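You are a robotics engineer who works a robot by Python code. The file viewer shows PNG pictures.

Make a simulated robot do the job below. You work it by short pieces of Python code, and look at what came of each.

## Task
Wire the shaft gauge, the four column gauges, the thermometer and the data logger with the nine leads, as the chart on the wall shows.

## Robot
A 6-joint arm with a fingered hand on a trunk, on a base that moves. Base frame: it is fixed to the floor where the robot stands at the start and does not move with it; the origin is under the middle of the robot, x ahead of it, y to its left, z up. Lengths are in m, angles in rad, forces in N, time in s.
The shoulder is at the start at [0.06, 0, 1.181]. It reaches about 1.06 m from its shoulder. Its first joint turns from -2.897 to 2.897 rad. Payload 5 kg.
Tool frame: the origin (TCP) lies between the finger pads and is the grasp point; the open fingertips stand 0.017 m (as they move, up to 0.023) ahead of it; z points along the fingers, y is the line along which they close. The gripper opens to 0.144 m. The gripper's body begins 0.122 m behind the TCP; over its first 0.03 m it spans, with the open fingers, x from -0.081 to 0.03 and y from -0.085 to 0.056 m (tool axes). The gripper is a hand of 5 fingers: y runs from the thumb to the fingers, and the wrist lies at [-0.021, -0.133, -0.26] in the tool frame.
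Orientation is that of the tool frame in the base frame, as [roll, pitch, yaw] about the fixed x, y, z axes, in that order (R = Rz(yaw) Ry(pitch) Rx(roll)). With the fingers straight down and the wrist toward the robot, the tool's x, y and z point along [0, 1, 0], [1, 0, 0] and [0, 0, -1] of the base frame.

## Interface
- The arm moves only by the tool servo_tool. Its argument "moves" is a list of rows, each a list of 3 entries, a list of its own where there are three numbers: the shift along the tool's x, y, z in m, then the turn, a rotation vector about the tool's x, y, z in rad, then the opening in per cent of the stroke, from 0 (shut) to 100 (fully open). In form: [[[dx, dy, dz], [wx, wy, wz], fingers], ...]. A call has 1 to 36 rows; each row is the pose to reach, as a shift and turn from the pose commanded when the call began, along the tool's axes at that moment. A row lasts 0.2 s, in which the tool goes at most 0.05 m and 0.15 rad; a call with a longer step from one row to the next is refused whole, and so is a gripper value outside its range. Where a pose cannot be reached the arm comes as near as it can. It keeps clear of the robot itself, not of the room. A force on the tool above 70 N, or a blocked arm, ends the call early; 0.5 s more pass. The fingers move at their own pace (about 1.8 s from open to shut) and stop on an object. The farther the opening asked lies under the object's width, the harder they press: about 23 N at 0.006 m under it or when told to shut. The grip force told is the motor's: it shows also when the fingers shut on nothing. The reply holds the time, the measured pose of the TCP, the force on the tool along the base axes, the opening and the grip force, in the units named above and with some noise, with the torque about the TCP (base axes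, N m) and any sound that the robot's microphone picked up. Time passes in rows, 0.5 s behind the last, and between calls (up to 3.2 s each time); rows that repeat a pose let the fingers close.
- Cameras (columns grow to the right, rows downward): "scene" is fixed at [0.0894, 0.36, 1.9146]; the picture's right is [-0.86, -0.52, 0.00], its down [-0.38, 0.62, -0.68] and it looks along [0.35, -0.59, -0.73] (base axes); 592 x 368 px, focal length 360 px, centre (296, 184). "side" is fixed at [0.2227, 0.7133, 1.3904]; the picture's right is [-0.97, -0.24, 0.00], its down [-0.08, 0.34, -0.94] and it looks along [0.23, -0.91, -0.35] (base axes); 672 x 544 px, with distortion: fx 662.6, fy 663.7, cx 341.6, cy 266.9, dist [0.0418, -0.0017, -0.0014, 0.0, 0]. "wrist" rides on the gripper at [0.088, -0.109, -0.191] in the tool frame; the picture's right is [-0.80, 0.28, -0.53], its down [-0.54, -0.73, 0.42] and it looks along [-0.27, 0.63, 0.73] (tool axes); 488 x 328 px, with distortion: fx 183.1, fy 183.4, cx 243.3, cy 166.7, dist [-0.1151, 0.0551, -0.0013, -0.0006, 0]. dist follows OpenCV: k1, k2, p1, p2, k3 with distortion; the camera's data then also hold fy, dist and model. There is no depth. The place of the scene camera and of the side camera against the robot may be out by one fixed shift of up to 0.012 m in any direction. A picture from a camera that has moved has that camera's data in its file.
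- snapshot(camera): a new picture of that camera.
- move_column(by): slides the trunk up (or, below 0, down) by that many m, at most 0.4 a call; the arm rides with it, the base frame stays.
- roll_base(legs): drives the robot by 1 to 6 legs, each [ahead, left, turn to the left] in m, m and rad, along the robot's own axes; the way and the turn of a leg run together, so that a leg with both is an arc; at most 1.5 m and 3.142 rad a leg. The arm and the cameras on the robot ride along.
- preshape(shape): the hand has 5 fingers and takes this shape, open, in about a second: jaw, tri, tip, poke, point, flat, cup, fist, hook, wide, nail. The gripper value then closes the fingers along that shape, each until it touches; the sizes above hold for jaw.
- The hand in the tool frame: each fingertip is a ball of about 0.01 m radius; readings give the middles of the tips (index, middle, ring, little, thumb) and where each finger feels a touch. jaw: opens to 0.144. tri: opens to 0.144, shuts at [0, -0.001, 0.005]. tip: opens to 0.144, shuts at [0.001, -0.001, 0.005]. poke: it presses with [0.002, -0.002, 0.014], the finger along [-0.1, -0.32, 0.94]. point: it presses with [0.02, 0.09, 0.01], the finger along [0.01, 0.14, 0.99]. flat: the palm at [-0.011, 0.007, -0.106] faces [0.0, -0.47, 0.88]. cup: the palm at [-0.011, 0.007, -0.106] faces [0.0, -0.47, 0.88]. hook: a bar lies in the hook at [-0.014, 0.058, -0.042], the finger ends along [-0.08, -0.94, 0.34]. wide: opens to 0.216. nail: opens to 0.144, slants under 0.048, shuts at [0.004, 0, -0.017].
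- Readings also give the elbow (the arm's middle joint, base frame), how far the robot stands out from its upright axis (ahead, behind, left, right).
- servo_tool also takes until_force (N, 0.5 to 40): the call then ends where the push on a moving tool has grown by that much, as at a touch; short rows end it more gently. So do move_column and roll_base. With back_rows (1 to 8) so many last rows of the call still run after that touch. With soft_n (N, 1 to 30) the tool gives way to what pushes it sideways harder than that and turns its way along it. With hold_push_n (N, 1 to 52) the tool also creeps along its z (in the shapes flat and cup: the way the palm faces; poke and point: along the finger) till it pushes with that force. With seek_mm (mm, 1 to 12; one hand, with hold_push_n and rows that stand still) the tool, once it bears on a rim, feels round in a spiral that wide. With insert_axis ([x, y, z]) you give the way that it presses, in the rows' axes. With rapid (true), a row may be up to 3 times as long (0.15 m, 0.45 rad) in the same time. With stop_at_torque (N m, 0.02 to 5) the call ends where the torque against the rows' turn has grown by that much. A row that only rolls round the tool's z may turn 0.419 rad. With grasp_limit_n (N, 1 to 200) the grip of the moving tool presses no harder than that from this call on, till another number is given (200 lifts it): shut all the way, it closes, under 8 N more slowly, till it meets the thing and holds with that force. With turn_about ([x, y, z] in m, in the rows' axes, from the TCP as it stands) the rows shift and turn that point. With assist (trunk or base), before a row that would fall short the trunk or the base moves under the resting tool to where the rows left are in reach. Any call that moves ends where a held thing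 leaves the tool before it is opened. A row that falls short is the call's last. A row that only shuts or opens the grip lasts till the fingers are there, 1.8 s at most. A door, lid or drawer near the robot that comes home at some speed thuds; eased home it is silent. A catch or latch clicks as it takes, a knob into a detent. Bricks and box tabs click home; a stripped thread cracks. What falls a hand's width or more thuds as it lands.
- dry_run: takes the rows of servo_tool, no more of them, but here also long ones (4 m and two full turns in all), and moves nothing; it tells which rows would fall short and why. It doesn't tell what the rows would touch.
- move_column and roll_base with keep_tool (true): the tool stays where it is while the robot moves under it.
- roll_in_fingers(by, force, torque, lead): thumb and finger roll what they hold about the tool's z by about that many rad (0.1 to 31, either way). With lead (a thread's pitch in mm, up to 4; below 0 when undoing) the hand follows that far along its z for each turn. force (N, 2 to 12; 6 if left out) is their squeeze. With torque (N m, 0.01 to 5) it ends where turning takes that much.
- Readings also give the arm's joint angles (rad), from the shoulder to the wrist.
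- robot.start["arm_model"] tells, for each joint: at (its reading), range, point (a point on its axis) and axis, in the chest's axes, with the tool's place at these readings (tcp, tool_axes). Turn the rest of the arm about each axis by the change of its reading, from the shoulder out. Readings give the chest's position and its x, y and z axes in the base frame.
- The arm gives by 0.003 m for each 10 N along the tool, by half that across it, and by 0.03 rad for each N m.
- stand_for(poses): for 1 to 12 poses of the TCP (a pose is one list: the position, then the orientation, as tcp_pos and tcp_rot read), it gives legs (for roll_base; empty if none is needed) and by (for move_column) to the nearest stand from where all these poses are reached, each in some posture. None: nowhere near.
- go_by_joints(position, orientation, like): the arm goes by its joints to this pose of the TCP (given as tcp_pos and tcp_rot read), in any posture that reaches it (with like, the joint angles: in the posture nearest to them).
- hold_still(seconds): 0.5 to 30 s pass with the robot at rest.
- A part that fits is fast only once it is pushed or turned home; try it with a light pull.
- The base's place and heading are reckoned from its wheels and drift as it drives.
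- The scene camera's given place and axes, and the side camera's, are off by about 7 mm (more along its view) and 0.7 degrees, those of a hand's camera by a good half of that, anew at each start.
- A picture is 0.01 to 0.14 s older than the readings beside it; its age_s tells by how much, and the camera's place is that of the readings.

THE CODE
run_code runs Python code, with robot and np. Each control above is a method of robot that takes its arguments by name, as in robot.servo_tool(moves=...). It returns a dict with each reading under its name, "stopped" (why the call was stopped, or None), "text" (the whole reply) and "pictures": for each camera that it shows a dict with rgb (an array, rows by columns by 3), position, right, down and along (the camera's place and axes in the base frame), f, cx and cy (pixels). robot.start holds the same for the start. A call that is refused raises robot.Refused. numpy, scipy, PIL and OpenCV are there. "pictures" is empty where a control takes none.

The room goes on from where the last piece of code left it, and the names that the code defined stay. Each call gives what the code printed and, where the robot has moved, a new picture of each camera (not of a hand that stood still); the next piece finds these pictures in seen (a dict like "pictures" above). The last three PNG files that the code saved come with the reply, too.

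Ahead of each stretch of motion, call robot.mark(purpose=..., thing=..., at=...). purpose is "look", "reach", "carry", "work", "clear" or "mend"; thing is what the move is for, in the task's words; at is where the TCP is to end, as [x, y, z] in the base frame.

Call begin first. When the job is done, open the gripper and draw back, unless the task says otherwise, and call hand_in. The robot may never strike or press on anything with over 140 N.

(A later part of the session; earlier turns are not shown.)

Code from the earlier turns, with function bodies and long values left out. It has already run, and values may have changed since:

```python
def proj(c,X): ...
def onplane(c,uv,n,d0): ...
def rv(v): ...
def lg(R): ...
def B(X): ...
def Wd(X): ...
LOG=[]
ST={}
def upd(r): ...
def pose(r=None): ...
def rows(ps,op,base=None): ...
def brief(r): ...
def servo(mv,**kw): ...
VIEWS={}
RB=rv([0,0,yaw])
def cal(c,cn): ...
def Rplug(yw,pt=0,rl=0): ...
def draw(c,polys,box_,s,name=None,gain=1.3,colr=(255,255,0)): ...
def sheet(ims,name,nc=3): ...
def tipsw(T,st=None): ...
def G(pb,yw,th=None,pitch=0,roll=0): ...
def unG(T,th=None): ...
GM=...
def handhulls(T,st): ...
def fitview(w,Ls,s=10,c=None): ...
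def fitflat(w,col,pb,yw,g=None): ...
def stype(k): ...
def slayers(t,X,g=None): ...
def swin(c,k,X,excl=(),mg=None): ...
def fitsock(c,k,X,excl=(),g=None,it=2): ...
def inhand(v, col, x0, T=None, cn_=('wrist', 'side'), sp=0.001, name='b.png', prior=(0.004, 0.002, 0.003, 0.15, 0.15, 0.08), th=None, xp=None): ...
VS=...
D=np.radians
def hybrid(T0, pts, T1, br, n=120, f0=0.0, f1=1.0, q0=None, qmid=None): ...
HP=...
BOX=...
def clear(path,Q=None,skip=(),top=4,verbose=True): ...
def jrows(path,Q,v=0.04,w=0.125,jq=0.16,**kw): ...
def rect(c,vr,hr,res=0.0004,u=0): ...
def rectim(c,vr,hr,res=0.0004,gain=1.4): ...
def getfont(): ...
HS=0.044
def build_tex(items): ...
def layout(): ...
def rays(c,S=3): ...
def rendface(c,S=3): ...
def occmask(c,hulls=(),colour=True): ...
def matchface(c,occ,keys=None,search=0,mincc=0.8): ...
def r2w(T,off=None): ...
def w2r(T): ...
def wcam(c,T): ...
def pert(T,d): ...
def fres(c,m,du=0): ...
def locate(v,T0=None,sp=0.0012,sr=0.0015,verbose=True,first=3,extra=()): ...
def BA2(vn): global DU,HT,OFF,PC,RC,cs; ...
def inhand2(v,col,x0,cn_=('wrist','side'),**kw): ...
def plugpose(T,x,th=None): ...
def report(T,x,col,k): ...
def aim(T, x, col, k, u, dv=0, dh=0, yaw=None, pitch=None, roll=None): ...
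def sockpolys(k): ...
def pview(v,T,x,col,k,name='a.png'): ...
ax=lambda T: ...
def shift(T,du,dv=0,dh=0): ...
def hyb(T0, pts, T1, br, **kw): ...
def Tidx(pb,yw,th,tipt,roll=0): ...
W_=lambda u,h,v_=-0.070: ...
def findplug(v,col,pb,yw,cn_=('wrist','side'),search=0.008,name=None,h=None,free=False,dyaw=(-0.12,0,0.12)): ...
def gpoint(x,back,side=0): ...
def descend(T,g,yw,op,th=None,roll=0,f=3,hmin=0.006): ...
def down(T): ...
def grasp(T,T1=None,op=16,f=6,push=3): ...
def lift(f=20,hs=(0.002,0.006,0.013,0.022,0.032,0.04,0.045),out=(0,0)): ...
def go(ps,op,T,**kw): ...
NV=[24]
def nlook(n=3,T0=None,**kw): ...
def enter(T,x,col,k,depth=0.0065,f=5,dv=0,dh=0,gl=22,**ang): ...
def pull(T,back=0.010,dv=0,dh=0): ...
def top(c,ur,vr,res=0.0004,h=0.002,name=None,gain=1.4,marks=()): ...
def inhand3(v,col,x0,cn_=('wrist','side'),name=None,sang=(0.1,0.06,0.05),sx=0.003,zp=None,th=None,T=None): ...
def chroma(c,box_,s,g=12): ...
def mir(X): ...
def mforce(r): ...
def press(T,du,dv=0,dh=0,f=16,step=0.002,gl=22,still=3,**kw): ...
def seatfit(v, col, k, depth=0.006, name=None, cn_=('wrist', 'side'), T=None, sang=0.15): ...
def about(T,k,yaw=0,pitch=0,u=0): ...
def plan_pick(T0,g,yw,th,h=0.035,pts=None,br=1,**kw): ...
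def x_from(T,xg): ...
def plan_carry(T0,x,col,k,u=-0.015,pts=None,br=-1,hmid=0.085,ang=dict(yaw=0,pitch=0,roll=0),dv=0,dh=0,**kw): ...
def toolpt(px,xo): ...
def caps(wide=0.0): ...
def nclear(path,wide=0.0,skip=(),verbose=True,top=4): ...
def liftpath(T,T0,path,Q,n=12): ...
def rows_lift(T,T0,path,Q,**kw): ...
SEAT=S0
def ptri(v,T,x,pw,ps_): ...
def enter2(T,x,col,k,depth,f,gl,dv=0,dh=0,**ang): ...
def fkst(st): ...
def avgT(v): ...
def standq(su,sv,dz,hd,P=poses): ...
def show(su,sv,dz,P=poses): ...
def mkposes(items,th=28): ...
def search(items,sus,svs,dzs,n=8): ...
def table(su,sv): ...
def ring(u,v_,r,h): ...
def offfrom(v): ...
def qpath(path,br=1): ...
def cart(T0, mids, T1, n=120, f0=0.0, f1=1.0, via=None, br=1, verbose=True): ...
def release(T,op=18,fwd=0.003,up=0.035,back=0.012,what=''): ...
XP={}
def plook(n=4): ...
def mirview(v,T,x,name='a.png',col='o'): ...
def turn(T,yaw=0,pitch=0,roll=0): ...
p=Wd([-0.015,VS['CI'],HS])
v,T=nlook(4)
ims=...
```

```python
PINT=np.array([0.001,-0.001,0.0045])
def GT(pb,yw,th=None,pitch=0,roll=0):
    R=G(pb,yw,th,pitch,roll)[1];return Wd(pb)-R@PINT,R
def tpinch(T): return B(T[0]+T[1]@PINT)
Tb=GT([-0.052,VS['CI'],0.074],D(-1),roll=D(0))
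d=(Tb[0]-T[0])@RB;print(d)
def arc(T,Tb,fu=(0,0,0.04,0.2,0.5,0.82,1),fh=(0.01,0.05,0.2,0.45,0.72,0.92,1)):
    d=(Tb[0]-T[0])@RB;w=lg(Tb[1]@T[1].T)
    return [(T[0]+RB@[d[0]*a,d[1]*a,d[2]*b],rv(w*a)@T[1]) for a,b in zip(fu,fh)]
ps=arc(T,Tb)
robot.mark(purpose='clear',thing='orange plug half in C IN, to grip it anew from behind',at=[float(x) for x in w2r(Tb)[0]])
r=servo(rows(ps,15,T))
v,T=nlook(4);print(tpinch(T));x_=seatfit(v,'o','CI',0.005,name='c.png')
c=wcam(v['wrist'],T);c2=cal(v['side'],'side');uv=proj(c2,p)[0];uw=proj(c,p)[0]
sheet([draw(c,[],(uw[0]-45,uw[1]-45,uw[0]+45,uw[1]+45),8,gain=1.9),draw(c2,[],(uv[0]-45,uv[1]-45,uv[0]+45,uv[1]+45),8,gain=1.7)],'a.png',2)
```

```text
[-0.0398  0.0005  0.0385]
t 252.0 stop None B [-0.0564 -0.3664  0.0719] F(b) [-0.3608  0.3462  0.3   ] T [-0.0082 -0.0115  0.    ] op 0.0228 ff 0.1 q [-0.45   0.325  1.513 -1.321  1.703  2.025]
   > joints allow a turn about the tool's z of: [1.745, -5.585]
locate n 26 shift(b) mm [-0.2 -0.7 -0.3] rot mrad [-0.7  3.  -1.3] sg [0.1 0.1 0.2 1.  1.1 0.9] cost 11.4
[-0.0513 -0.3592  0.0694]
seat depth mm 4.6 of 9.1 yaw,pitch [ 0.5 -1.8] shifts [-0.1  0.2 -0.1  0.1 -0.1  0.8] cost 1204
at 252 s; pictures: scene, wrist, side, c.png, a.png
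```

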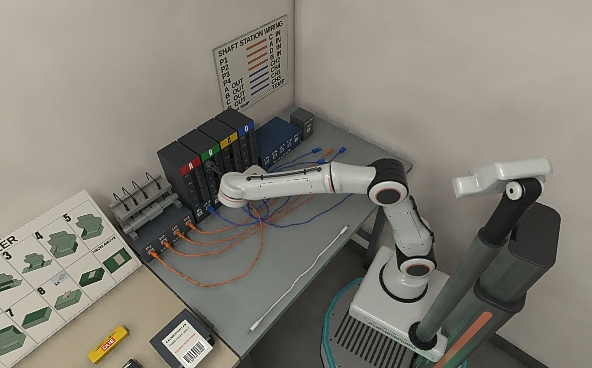

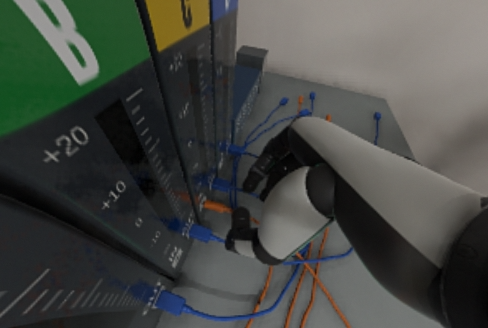

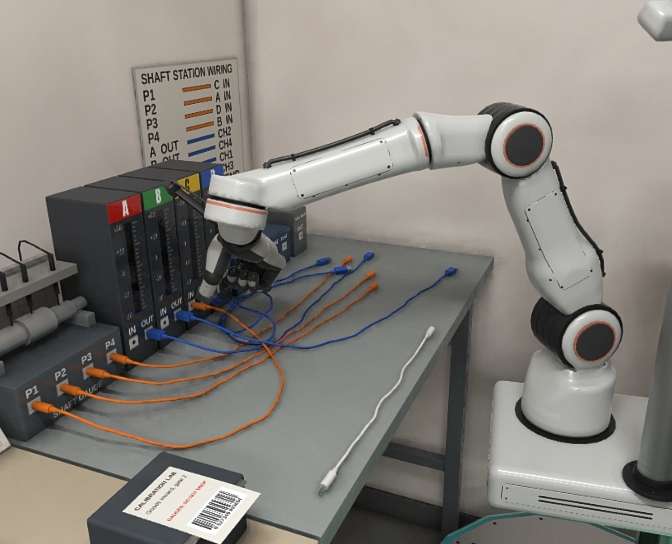

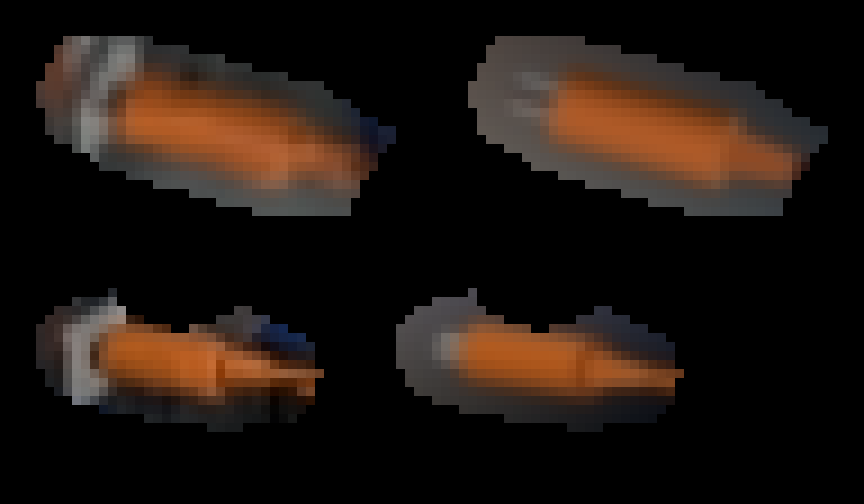

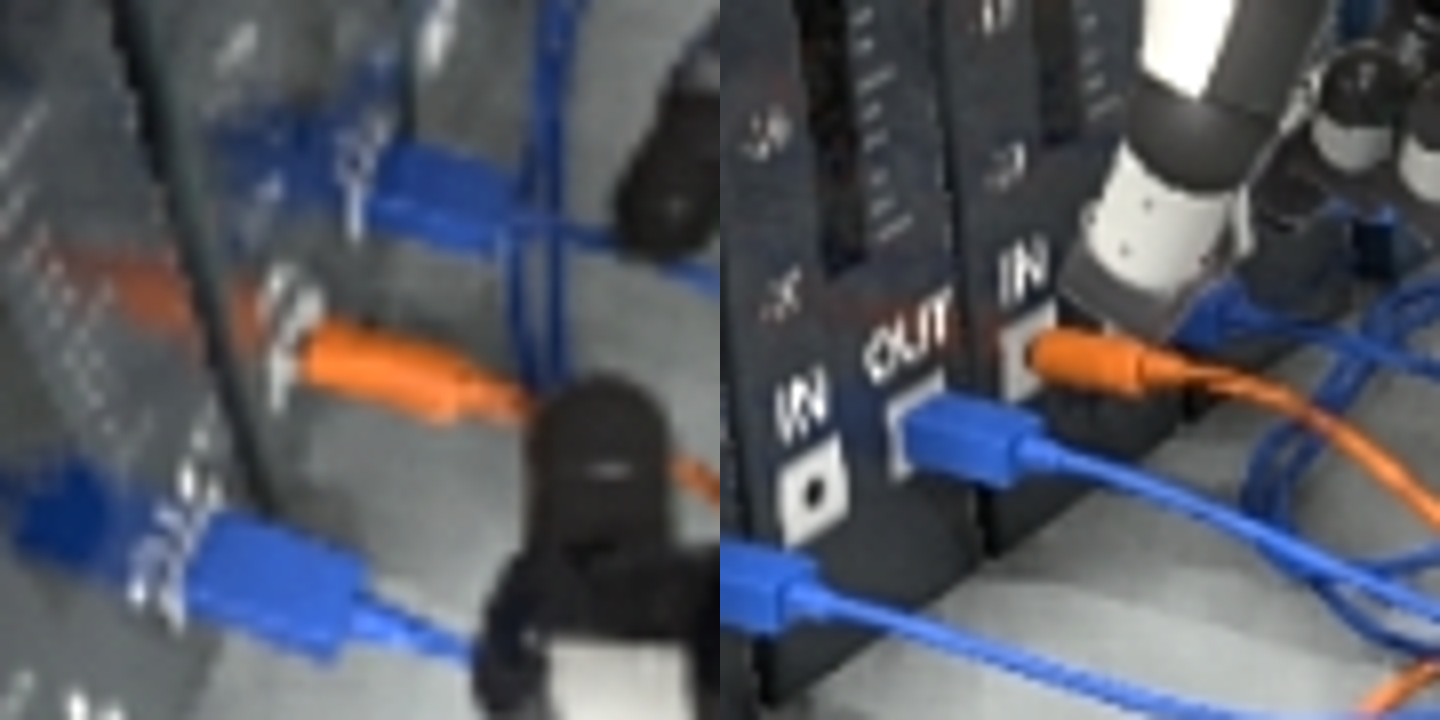

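```python
def rear(x_,col,k,behind=0.0075):
    R=Rplug(x_[1],x_[2],0);return B(Wd([0,VS[k],HS])+R[:,0]*(x_[0]-GM[col][3]-GM[col][0]-behind))
g=rear(x_,'o','CI',0.008);print(g)
Tg=GT([g[0]-0.001,g[1],g[2]+0.001],D(-1),roll=D(1))
robot.mark(purpose='reach',thing='rear of the orange plug in C IN',at=[float(x) for x in w2r(Tg)[0]])
r=upd(robot.preshape(shape='tip'));brief(r)
d=(Tg[0]-T[0])@RB;w=lg(Tg[1]@T[1].T)
fu=[0.1,0.25,0.4,0.55,0.7,0.8,0.88,0.94,0.98,1,1,1];fh=[0,0,0.01,0.02,0.04,0.08,0.16,0.32,0.55,0.78,0.93,1]
ps=[(T[0]+RB@[d[0]*a,d[1]*a,d[2]*b],rv(w*a)@T[1]) for a,b in zip(fu,fh)]
r=servo(rows(ps,9,T));print(r['fingertips']);Tc=ps[-1]
v,T=nlook(4);print(tpinch(T),B(tipsw(T,v['st'])[[0,4]]))
c=wcam(v['wrist'],T);c2=cal(v['side'],'side');uv=proj(c2,p)[0];uw=proj(c,p)[0]
sheet([draw(c,[],(uw[0]-45,uw[1]-45,uw[0]+45,uw[1]+45),8,gain=1.9),draw(c2,[],(uv[0]-45,uv[1]-45,uv[0]+45,uv[1]+45),8,gain=1.7)],'a.png',2)
```

```text
[-0.0405 -0.3613  0.0453]
t 252.9 stop None B [-0.0562 -0.3665  0.0717] F(b) [-0.3963 -0.673  -0.1   ] T [-0.0115  0.0082  0.    ] op 0.1291 ff 0.1 q [-0.449  0.326  1.511 -1.321  1.705  2.023]
t 255.8 stop None B [-0.0476 -0.3699  0.0497] F(b) [ 0.1796 -0.4772 -0.2   ] T [-0.0296 -0.0049 -0.03  ] op 0.0127 ff 0.0 q [-0.431  0.354  1.522 -1.299  1.653  2.058]
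   > joints allow a turn about the tool's z of: [1.745, -1.745]
[[0.001, 0.0162, 0.0049], [-0.0122, -0.0054, -0.0675], [-0.0352, -0.0103, -0.0787], [-0.0518, -0.0107, -0.0879], [0.0006, -0.0178, 0.004]]
locate n 19 shift(b) mm [-0.5 -0.1 -0.5] rot mrad [-1.6  1.7 -1.6] sg [0.1 0.2 0.3 1.4 1.1 1. ] cost 11.3
[-0.0421 -0.3628  0.0465] [[-0.0422 -0.38    0.0459]
 [-0.0424 -0.346   0.0469]]
at 256 s; pictures: scene, wrist, side, a.png
```

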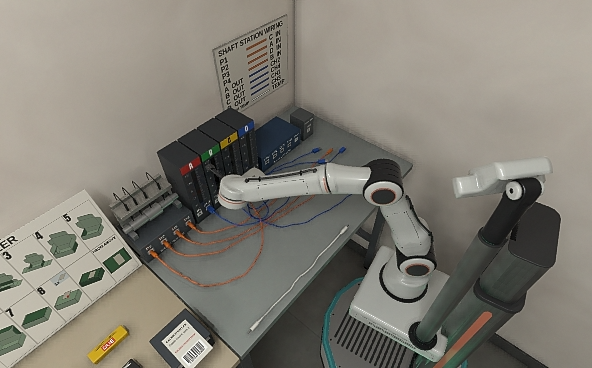

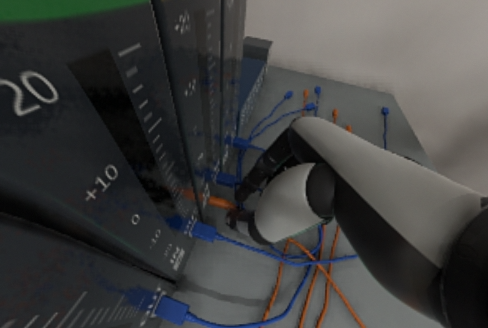

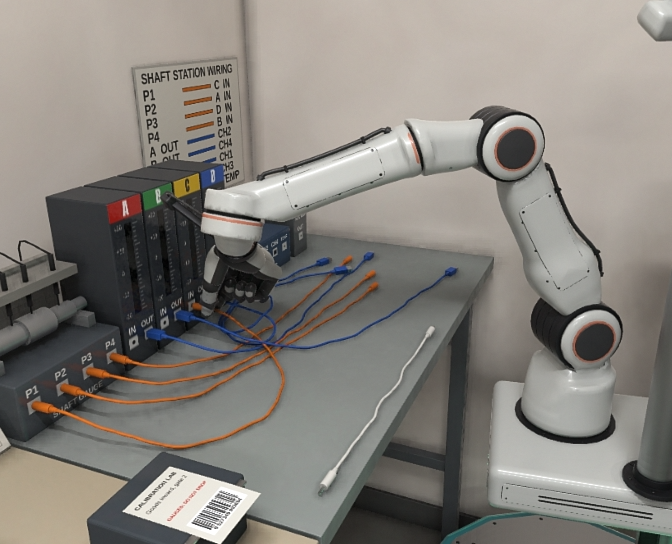

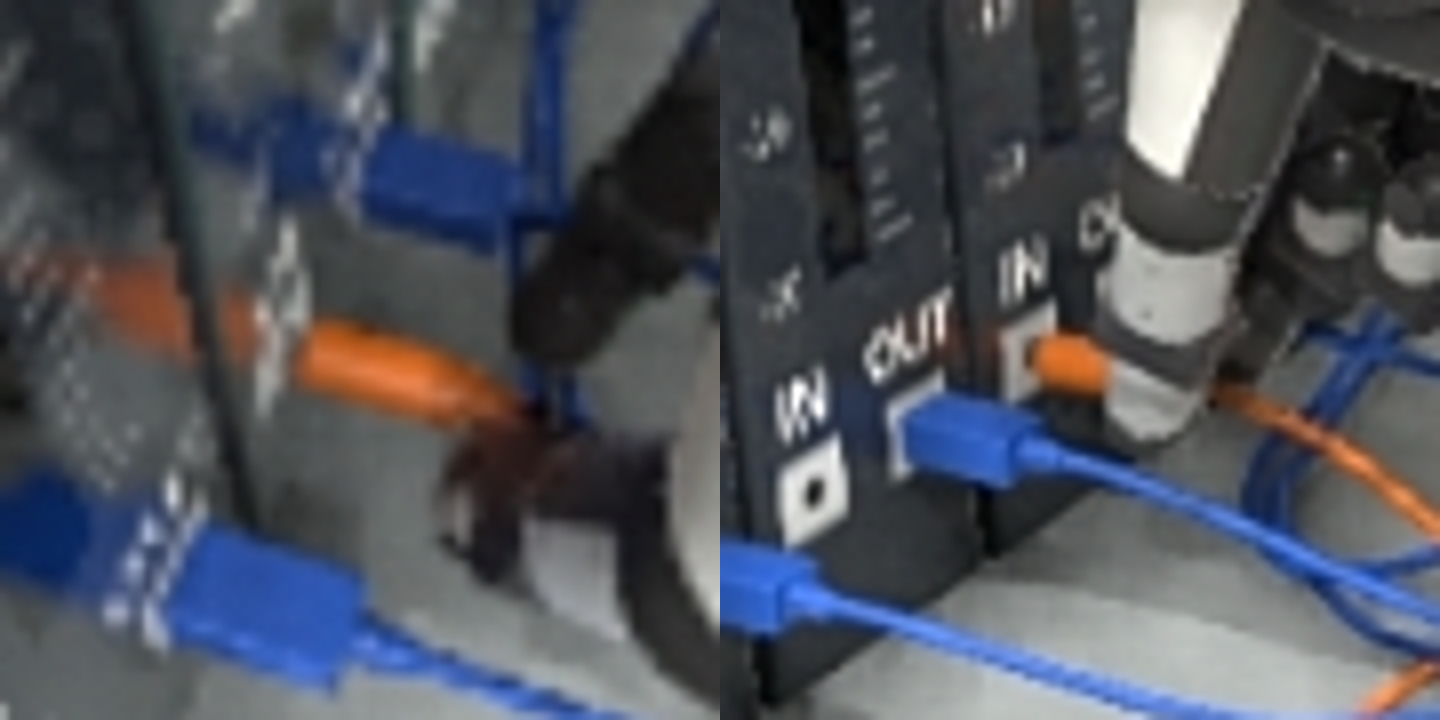

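```python
x2=seatfit(v,'o','CI',0.005,name='c.png');print(rear(x2,'o','CI',0.008));print(ST['touch'] if 'touch' in ST else None)
vp=VIEWS['v%d'%(NV[0]-1)]
c2p=cal(vp['side'],'side')
sheet([draw(c2p,[],(uv[0]-20,uv[1]-25,uv[0]+50,uv[1]+25),10,gain=1.7),draw(c2,[],(uv[0]-20,uv[1]-25,uv[0]+50,uv[1]+25),10,gain=1.7)],'a.png',2)
```

```text
seat depth mm 5.0 of 9.1 yaw,pitch [3.4 5.4] shifts [-0.   0.2 -0.1  0.1  0.   0. ] cost 1051
[-0.0399 -0.3634  0.0403]
None
at 256 s; pictures: c.png, a.png
```

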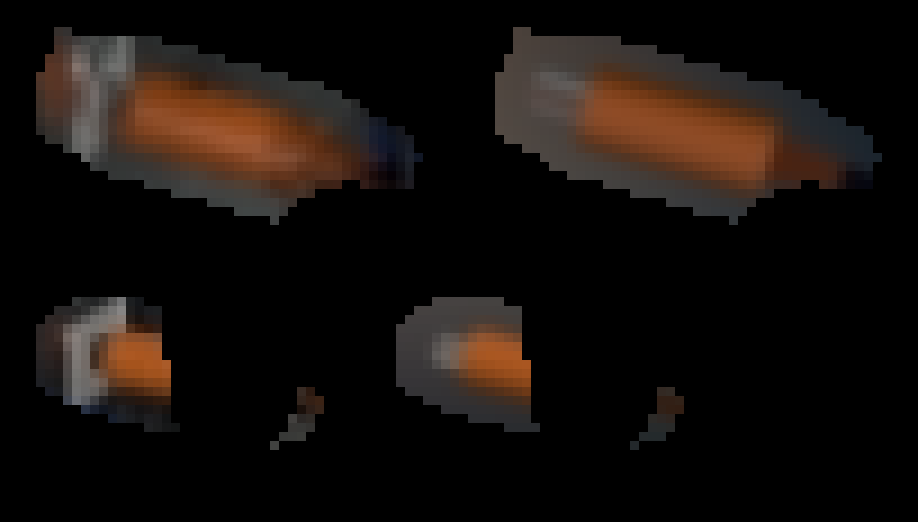

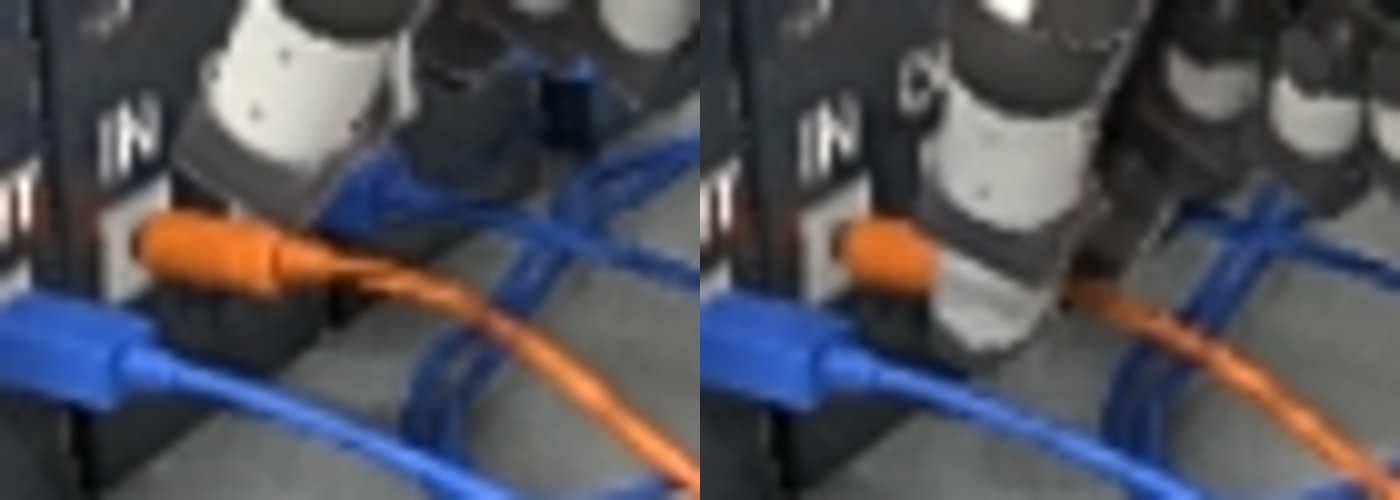

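```python
T1=shift(T,0.0015,0.0003,-0.0048)
r=servo(rows([shift(T,0.0008,0.0002,-0.003),T1,T1,T1],[9,9,0,0],T),grasp_limit_n=12);Tc=T1;print(r['fingertips'][0],r['fingertips'][4])
v,T=nlook(4);print(tpinch(T),B(tipsw(T,v['st'])[[0,4]]));x2=seatfit(v,'o','CI',0.005,name='c.png');print(rear(x2,'o','CI',0.008))
c=wcam(v['wrist'],T);c2=cal(v['side'],'side');uw=proj(c,p)[0]
sheet([draw(c,[],(uw[0]-25,uw[1]-25,uw[0]+45,uw[1]+25),10,gain=1.9),draw(c2,[],(uv[0]-20,uv[1]-25,uv[0]+50,uv[1]+25),10,gain=1.7)],'a.png',2)
```

```text
t 258.0 stop None B [-0.046  -0.3699  0.0435] F(b) [-1.5935  0.4479 -0.4   ] T [-0.028  -0.0147  0.03  ] op 0.0 ff 9.1 q [-0.431  0.363  1.524 -1.295  1.646  2.068]
   > mean force: [-0.57, 0.39, 0.1]
   > touch: [[0.0027, 0.0046, 0.0054], -, -, -, [0.0019, -0.0016, 0.0048]]
   > joints allow a turn about the tool's z of: [1.745, -1.745]
[0.0023, 0.0107, 0.0068] [0.0, -0.0119, 0.0045]
locate n 18 shift(b) mm [0.  0.5 0.1] rot mrad [-0.5  1.9 -1. ] sg [0.1 0.2 0.3 1.1 1.2 0.9] cost 8.0
[-0.0406 -0.3621  0.0416] [[-0.0386 -0.3738  0.0401]
 [-0.0413 -0.3512  0.0413]]
seat depth mm 4.6 of 9.1 yaw,pitch [6.3 3.5] shifts [-0.   0.3 -0.2  0.1 -0.1  0.2] cost 799
[-0.0402 -0.3654  0.0416]
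at 258 s; pictures: scene, wrist, side, c.png, a.png
```

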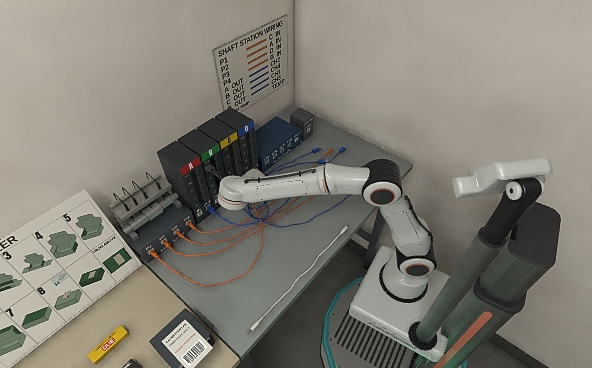

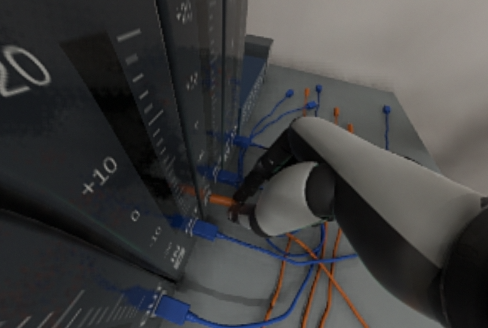

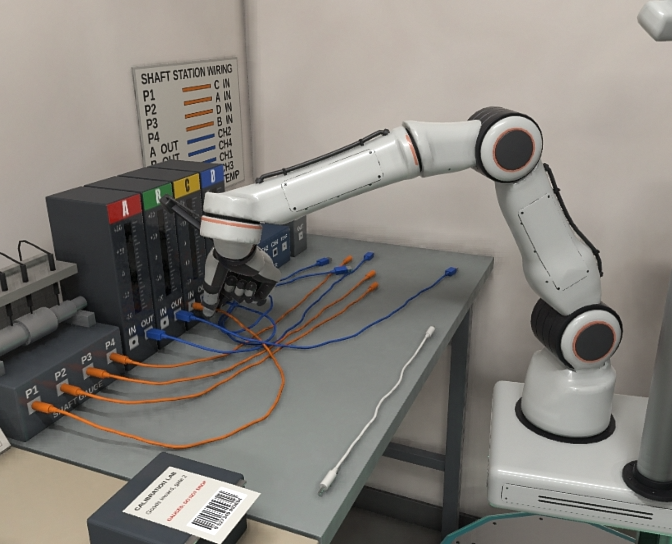

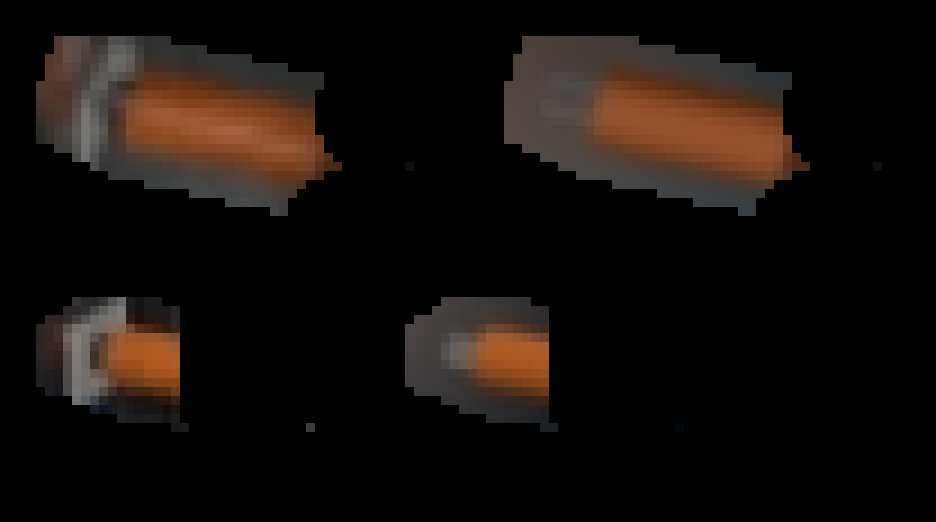

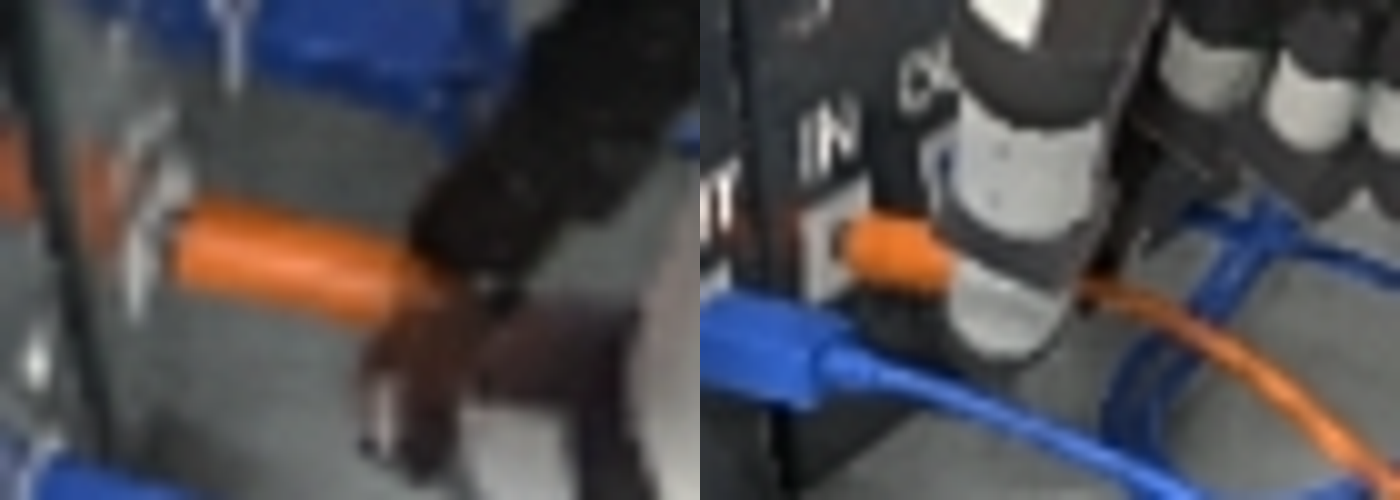

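```python
T1=shift(Tc,0.0005,0.0027,0.0029)
ps=[shift(Tc,0,0.0015,0.0016),T1]+[shift(T1,a) for a in (0.002,0.0045,0.007,0.009,0.009,0.009)]
robot.mark(purpose='work',thing='orange plug of the P1 lead into C IN',at=[float(x) for x in w2r(shift(T1,0.006))[0]])
r=servo(rows(ps,0,Tc),until_force=17,grasp_limit_n=16);Tc=ps[-1];print(r['fingertips'][0],r['fingertips'][4])
v,T=nlook(4);print(tpinch(T),tpinch(Tc),B(tipsw(T,v['st'])[[0,4]]));x2=seatfit(v,'o','CI',0.008,name='c.png');print(rear(x2,'o','CI',0.008))
c=wcam(v['wrist'],T);c2=cal(v['side'],'side');uw=proj(c,p)[0]
sheet([draw(c,[],(uw[0]-25,uw[1]-25,uw[0]+45,uw[1]+25),10,gain=1.9),draw(c2,[],(uv[0]-20,uv[1]-25,uv[0]+50,uv[1]+25),10,gain=1.7)],'a.png',2)
```

```text
t 259.7 stop None B [-0.0416 -0.3667  0.0466] F(b) [-12.4823  -1.744    0.4   ] T [-0.0049  0.0296 -0.11  ] op 0.0 ff 15.7 q [-0.428  0.382  1.487 -1.293  1.662  2.051]
   > mean force: [-13.43, 0.56, -1.07]
   > touch: [[0.0028, 0.0062, 0.006], -, -, -, [-0.0004, 0.001, 0.0029]]
   > joints allow a turn about the tool's z of: [1.745, -1.745]
[0.0012, 0.0129, 0.0071] [-0.0033, -0.0071, 0.0033]
locate n 17 shift(b) mm [ 0.1 -0.5  0.9] rot mrad [-0.5  1.6 -0.6] sg [0.1 0.2 0.3 1.2 1.3 0.9] cost 10.0
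[-0.0352 -0.36    0.0451] [-0.0311 -0.3598  0.0446] [[-0.0341 -0.3739  0.0427]
 [-0.0394 -0.3538  0.0442]]
seat depth mm 6.9 of 9.1 yaw,pitch [8.  2.6] shifts [-0.  -0.   0.   0.  -0.1  0.3] cost 871
[-0.0378 -0.3663  0.0422]
at 260 s; pictures: scene, wrist, side, c.png, a.png
```

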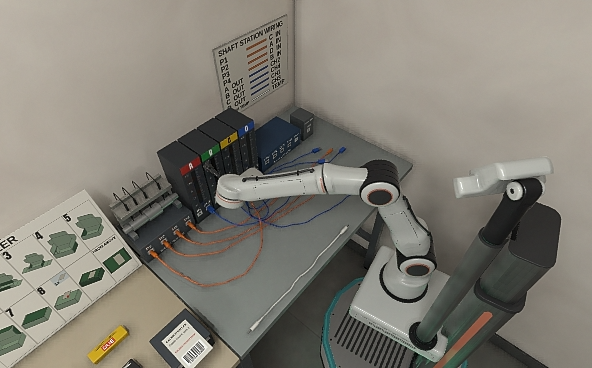

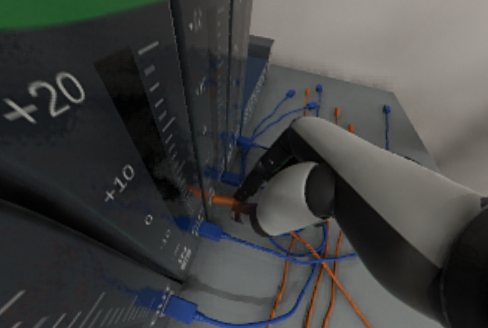

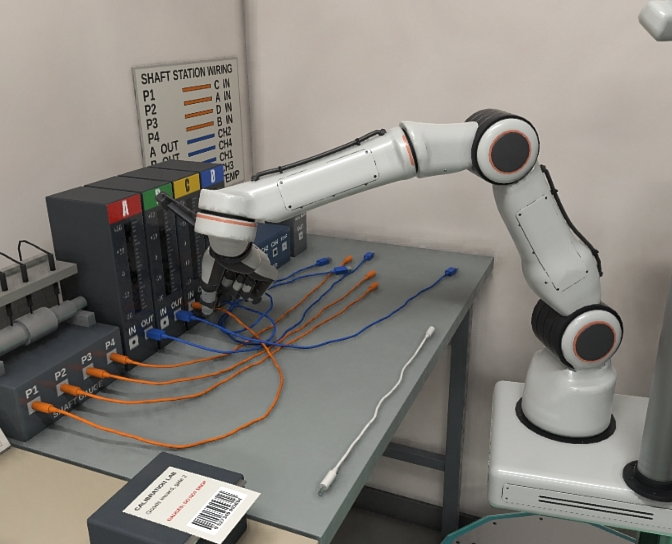

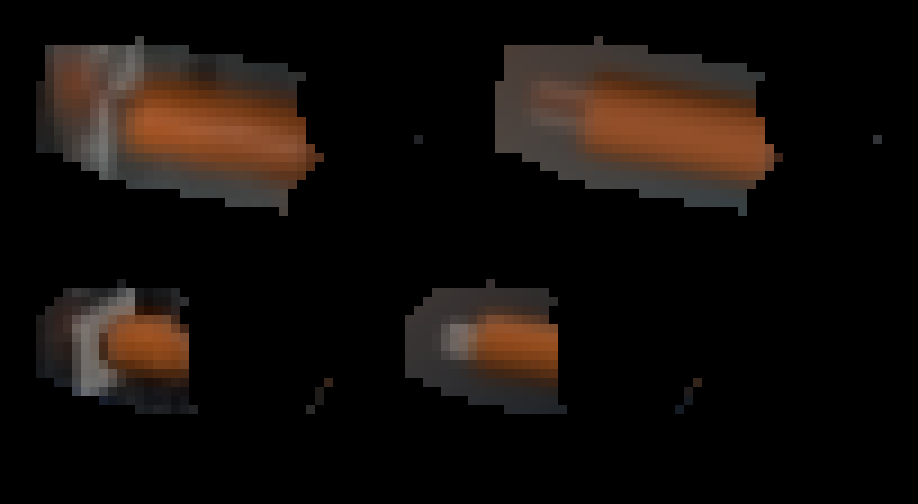

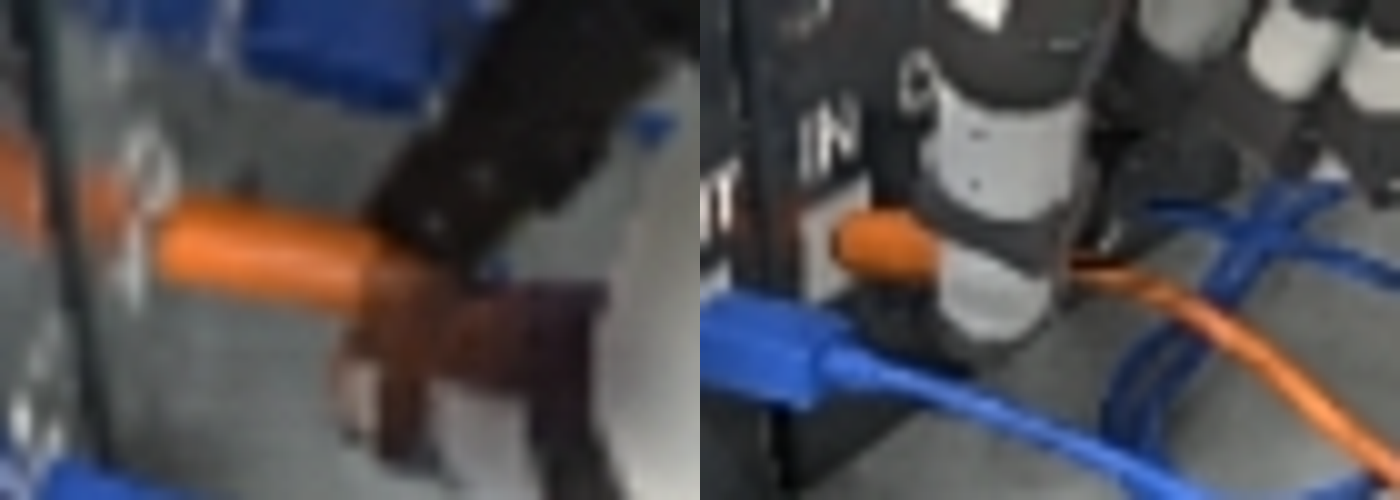

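```python
ps=[shift(Tc,0,0.0015,0.0004),shift(Tc,0,0.003,0.0008),shift(Tc,0.0005,0.0042,0.001),shift(Tc,0.0015,0.0042,0.001),shift(Tc,0.0015,0.0042,0.001),shift(Tc,0.0015,0.0042,0.001)]
r=servo(rows(ps,0,Tc),grasp_limit_n=16);Tc=ps[-1];print(r['fingertips'][0],r['fingertips'][4])
v,T=nlook(4);print(tpinch(T),tpinch(Tc),B(tipsw(T,v['st'])[[0,4]]));x2=seatfit(v,'o','CI',0.008,name='c.png');print(rear(x2,'o','CI',0.008))
c=wcam(v['wrist'],T);c2=cal(v['side'],'side');uw=proj(c,p)[0]
sheet([draw(c,[],(uw[0]-25,uw[1]-25,uw[0]+45,uw[1]+25),10,gain=1.9),draw(c2,[],(uv[0]-20,uv[1]-25,uv[0]+50,uv[1]+25),10,gain=1.7)],'a.png',2)
```

```text
t 261.0 stop None B [-0.0382 -0.3646  0.0475] F(b) [-12.4515  -2.5496  -2.    ] T [-0.018   0.0477 -0.2   ] op 0.0 ff 16.1 q [-0.429  0.394  1.468 -1.297  1.674  2.044]
   > mean force: [-13.13, -1.34, -1.63]
   > touch: [[0.0046, 0.0069, 0.0073], -, -, -, [-0.001, 0.0004, 0.0033]]
   > joints allow a turn about the tool's z of: [1.745, -1.92]
   > heard: snap
[0.0012, 0.0129, 0.0071] [-0.0033, -0.0071, 0.0033]
locate n 14 shift(b) mm [-0.7  0.3  0.2] rot mrad [-1.2  1.3 -1.4] sg [0.1 0.2 0.3 1.4 1.1 1.3] cost 7.4
[-0.0329 -0.3569  0.0452] [-0.0296 -0.3556  0.0456] [[-0.0319 -0.3708  0.0428]
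 [-0.0371 -0.3507  0.0443]]
seat depth mm 9.0 of 9.1 yaw,pitch [ 1.1 -2.4] shifts [ 0.  -0.  -0.  -0.1 -0.1  0.2] cost 765
[-0.0361 -0.3617  0.0455]
at 261 s; pictures: scene, wrist, side, c.png, a.png
```

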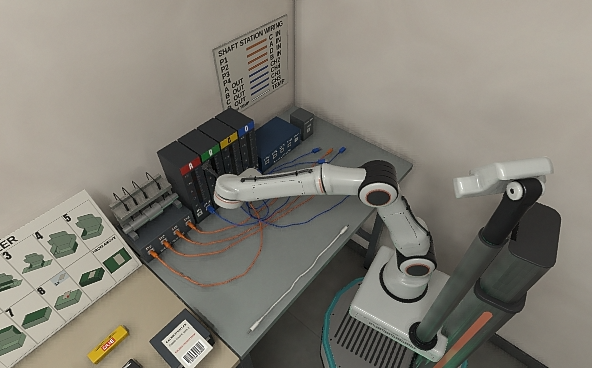

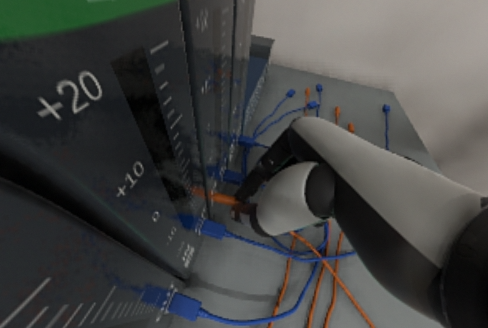

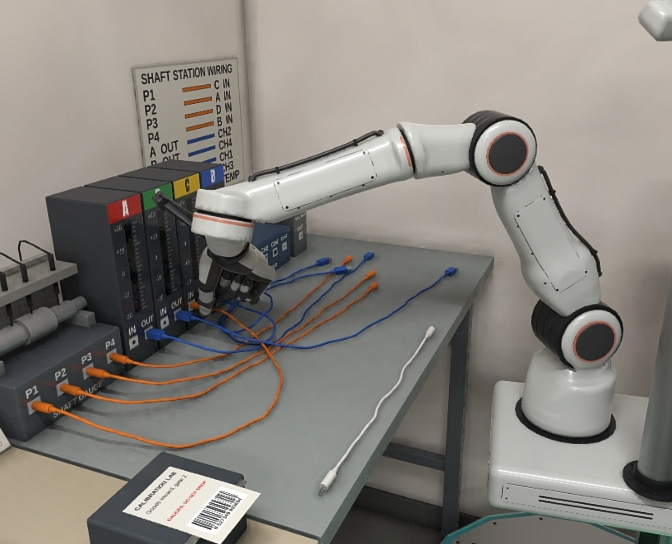

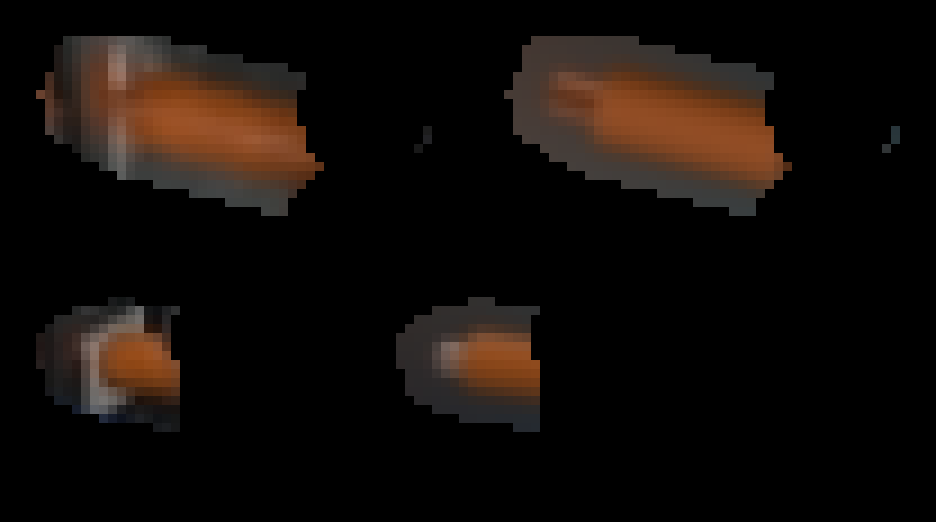

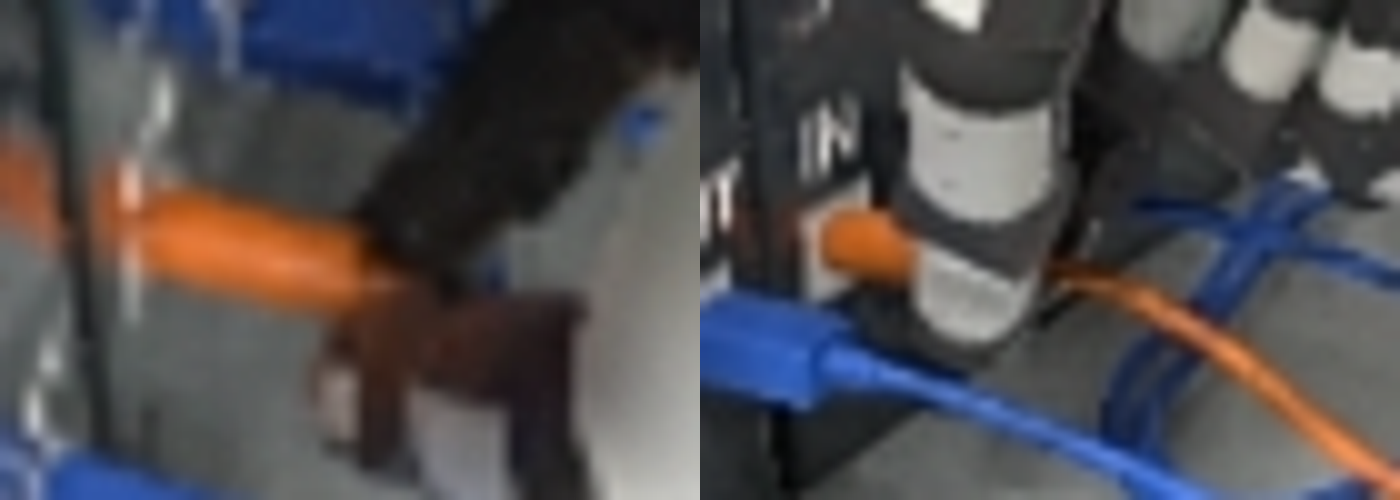

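```python
f_=pull(Tc,0.0078,-0.002,-0.0008);Tc=shift(Tc,-0.0078,-0.002,-0.0008);print(mforce(ST).round(1),ST['fingertips'][0],ST['fingertips'][4])
v,T=nlook(3);print(tpinch(T),tpinch(Tc));x2=seatfit(v,'o','CI',0.008)
```

```text
t 262.1 stop None B [-0.0398 -0.3649  0.0463] F(b) [ 3.9087 -1.5881 -1.1   ] T [-0.0149 -0.0328 -0.04  ] op 0.0 ff 16.1 q [-0.435  0.379  1.492 -1.299  1.66   2.059]
   > mean force: [2.5, -1.4, -0.87]
   > touch: [[0.0034, 0.0063, 0.005], -, -, -, [0.0014, -0.0005, 0.0029]]
   > joints allow a turn about the tool's z of: [1.745, -1.92]
[ 2.7 -1.  -0.9] [0.0005, 0.012, 0.0065] [-0.0007, -0.0075, 0.0039]
locate n 17 shift(b) mm [-0.8 -0.2  0.5] rot mrad [-1.5  2.3 -2.7] sg [0.1 0.1 0.3 1.4 1.1 1. ] cost 10.0
[-0.0352 -0.3575  0.0446] [-0.0374 -0.3576  0.0448]
seat depth mm 8.9 of 9.1 yaw,pitch [ 1.7 -1.9] shifts [ 0.1  0.  -0.  -0.1 -0.2  0.2] cost 773
at 262 s; pictures: scene, wrist, side
```

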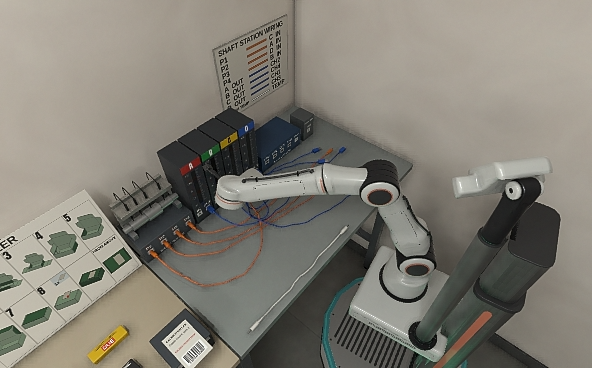

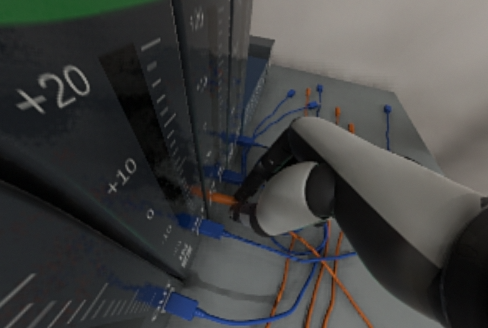

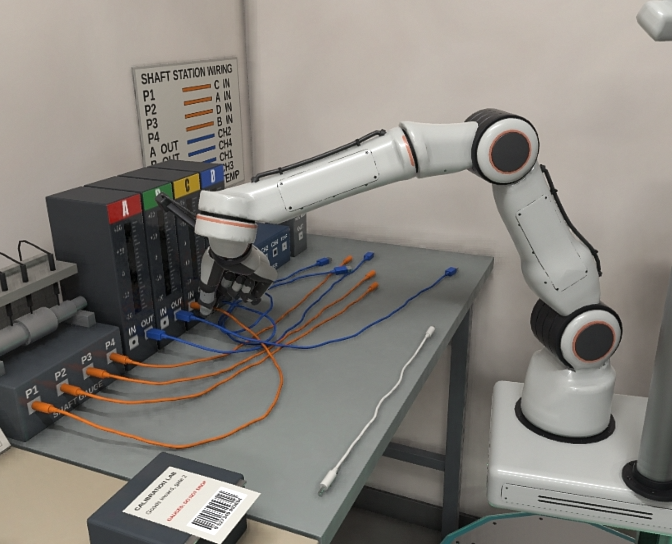

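```python
SEAT['CI']='o'
Tb=shift(Tc,-0.02,-0.003,0.036)
robot.mark(purpose='clear',thing='orange plug seated in C IN',at=[float(x) for x in w2r(Tb)[0]])
T1=shift(Tc,0.001,-0.002,0)
ps=[T1,T1]+arc(T1,Tb,fu=(0.06,0.25,0.55,0.85,1),fh=(0.14,0.43,0.74,0.93,1))
r=servo(rows(ps,11,Tc))
r=upd(robot.preshape(shape='nail'));brief(r)
v,T=nlook(4);print(unG(T))
print({k:(np.round(x[:2],4),round(np.degrees(x[2]),1)) for k,x in XP.items()})
for k,col in (('R6','o'),('R5','o')):
    XP[k]=findplug(v,col,XP[k][:2],XP[k][2],name={'R6':'b.png','R5':'c.png'}[k])
top(cal(v['side'],'side'),(-0.46,0.02),(-0.1,-0.95),res=0.0008,name='a.png')
```

```text
t 264.0 stop None B [-0.0609 -0.3682  0.0837] F(b) [-0.2829 -1.3638 -0.6   ] T [-0.028  -0.0147 -0.02  ] op 0.0191 ff 0.0 q [-0.449  0.307  1.503 -1.319  1.73   1.993]
   > joints allow a turn about the tool's z of: [1.745, -1.92]
t 264.9 stop None B [-0.0609 -0.3678  0.0837] F(b) [-0.377   0.4448  0.2   ] T [0.0197 0.0032 0.02  ] op 0.1382 ff 0.0 q [-0.449  0.307  1.501 -1.319  1.731  1.993]
locate n 28 shift(b) mm [-0.9  0.3  1.2] rot mrad [-1.7  1.9 -1.8] sg [0.1 0.1 0.3 1.3 1.  0.8] cost 22.2
(array([-0.0644, -0.3605,  0.1014]), array([-1.1744, -0.0778,  0.6528]))
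{'R7': (array([-0.2941, -0.6127]), -104.2), 'R6': (array([-0.2469, -0.6734]), -99.8), 'R5': (array([-0.2159, -0.7353]), -97.6), 'R3': (array([-0.1321, -0.8052]), -95.7), 'R4': (array([-0.1661, -0.8503]), -88.9), 'R1': (array([-0.0852, -0.7728]), -106.2), 'R8': (array([-0.3809, -0.8646]), -90.4)}
plug front [-0.2408 -0.6693  0.005 ] yaw,pitch,roll [-104.4    0.     0. ] cost 305 n [188, 245]
plug front [-0.2155 -0.7311  0.005 ] yaw,pitch,roll [-97.   0.   0.] cost 306 n [171, 215]
at 265 s; pictures: scene, wrist, side, b.png, c.png, a.png
```

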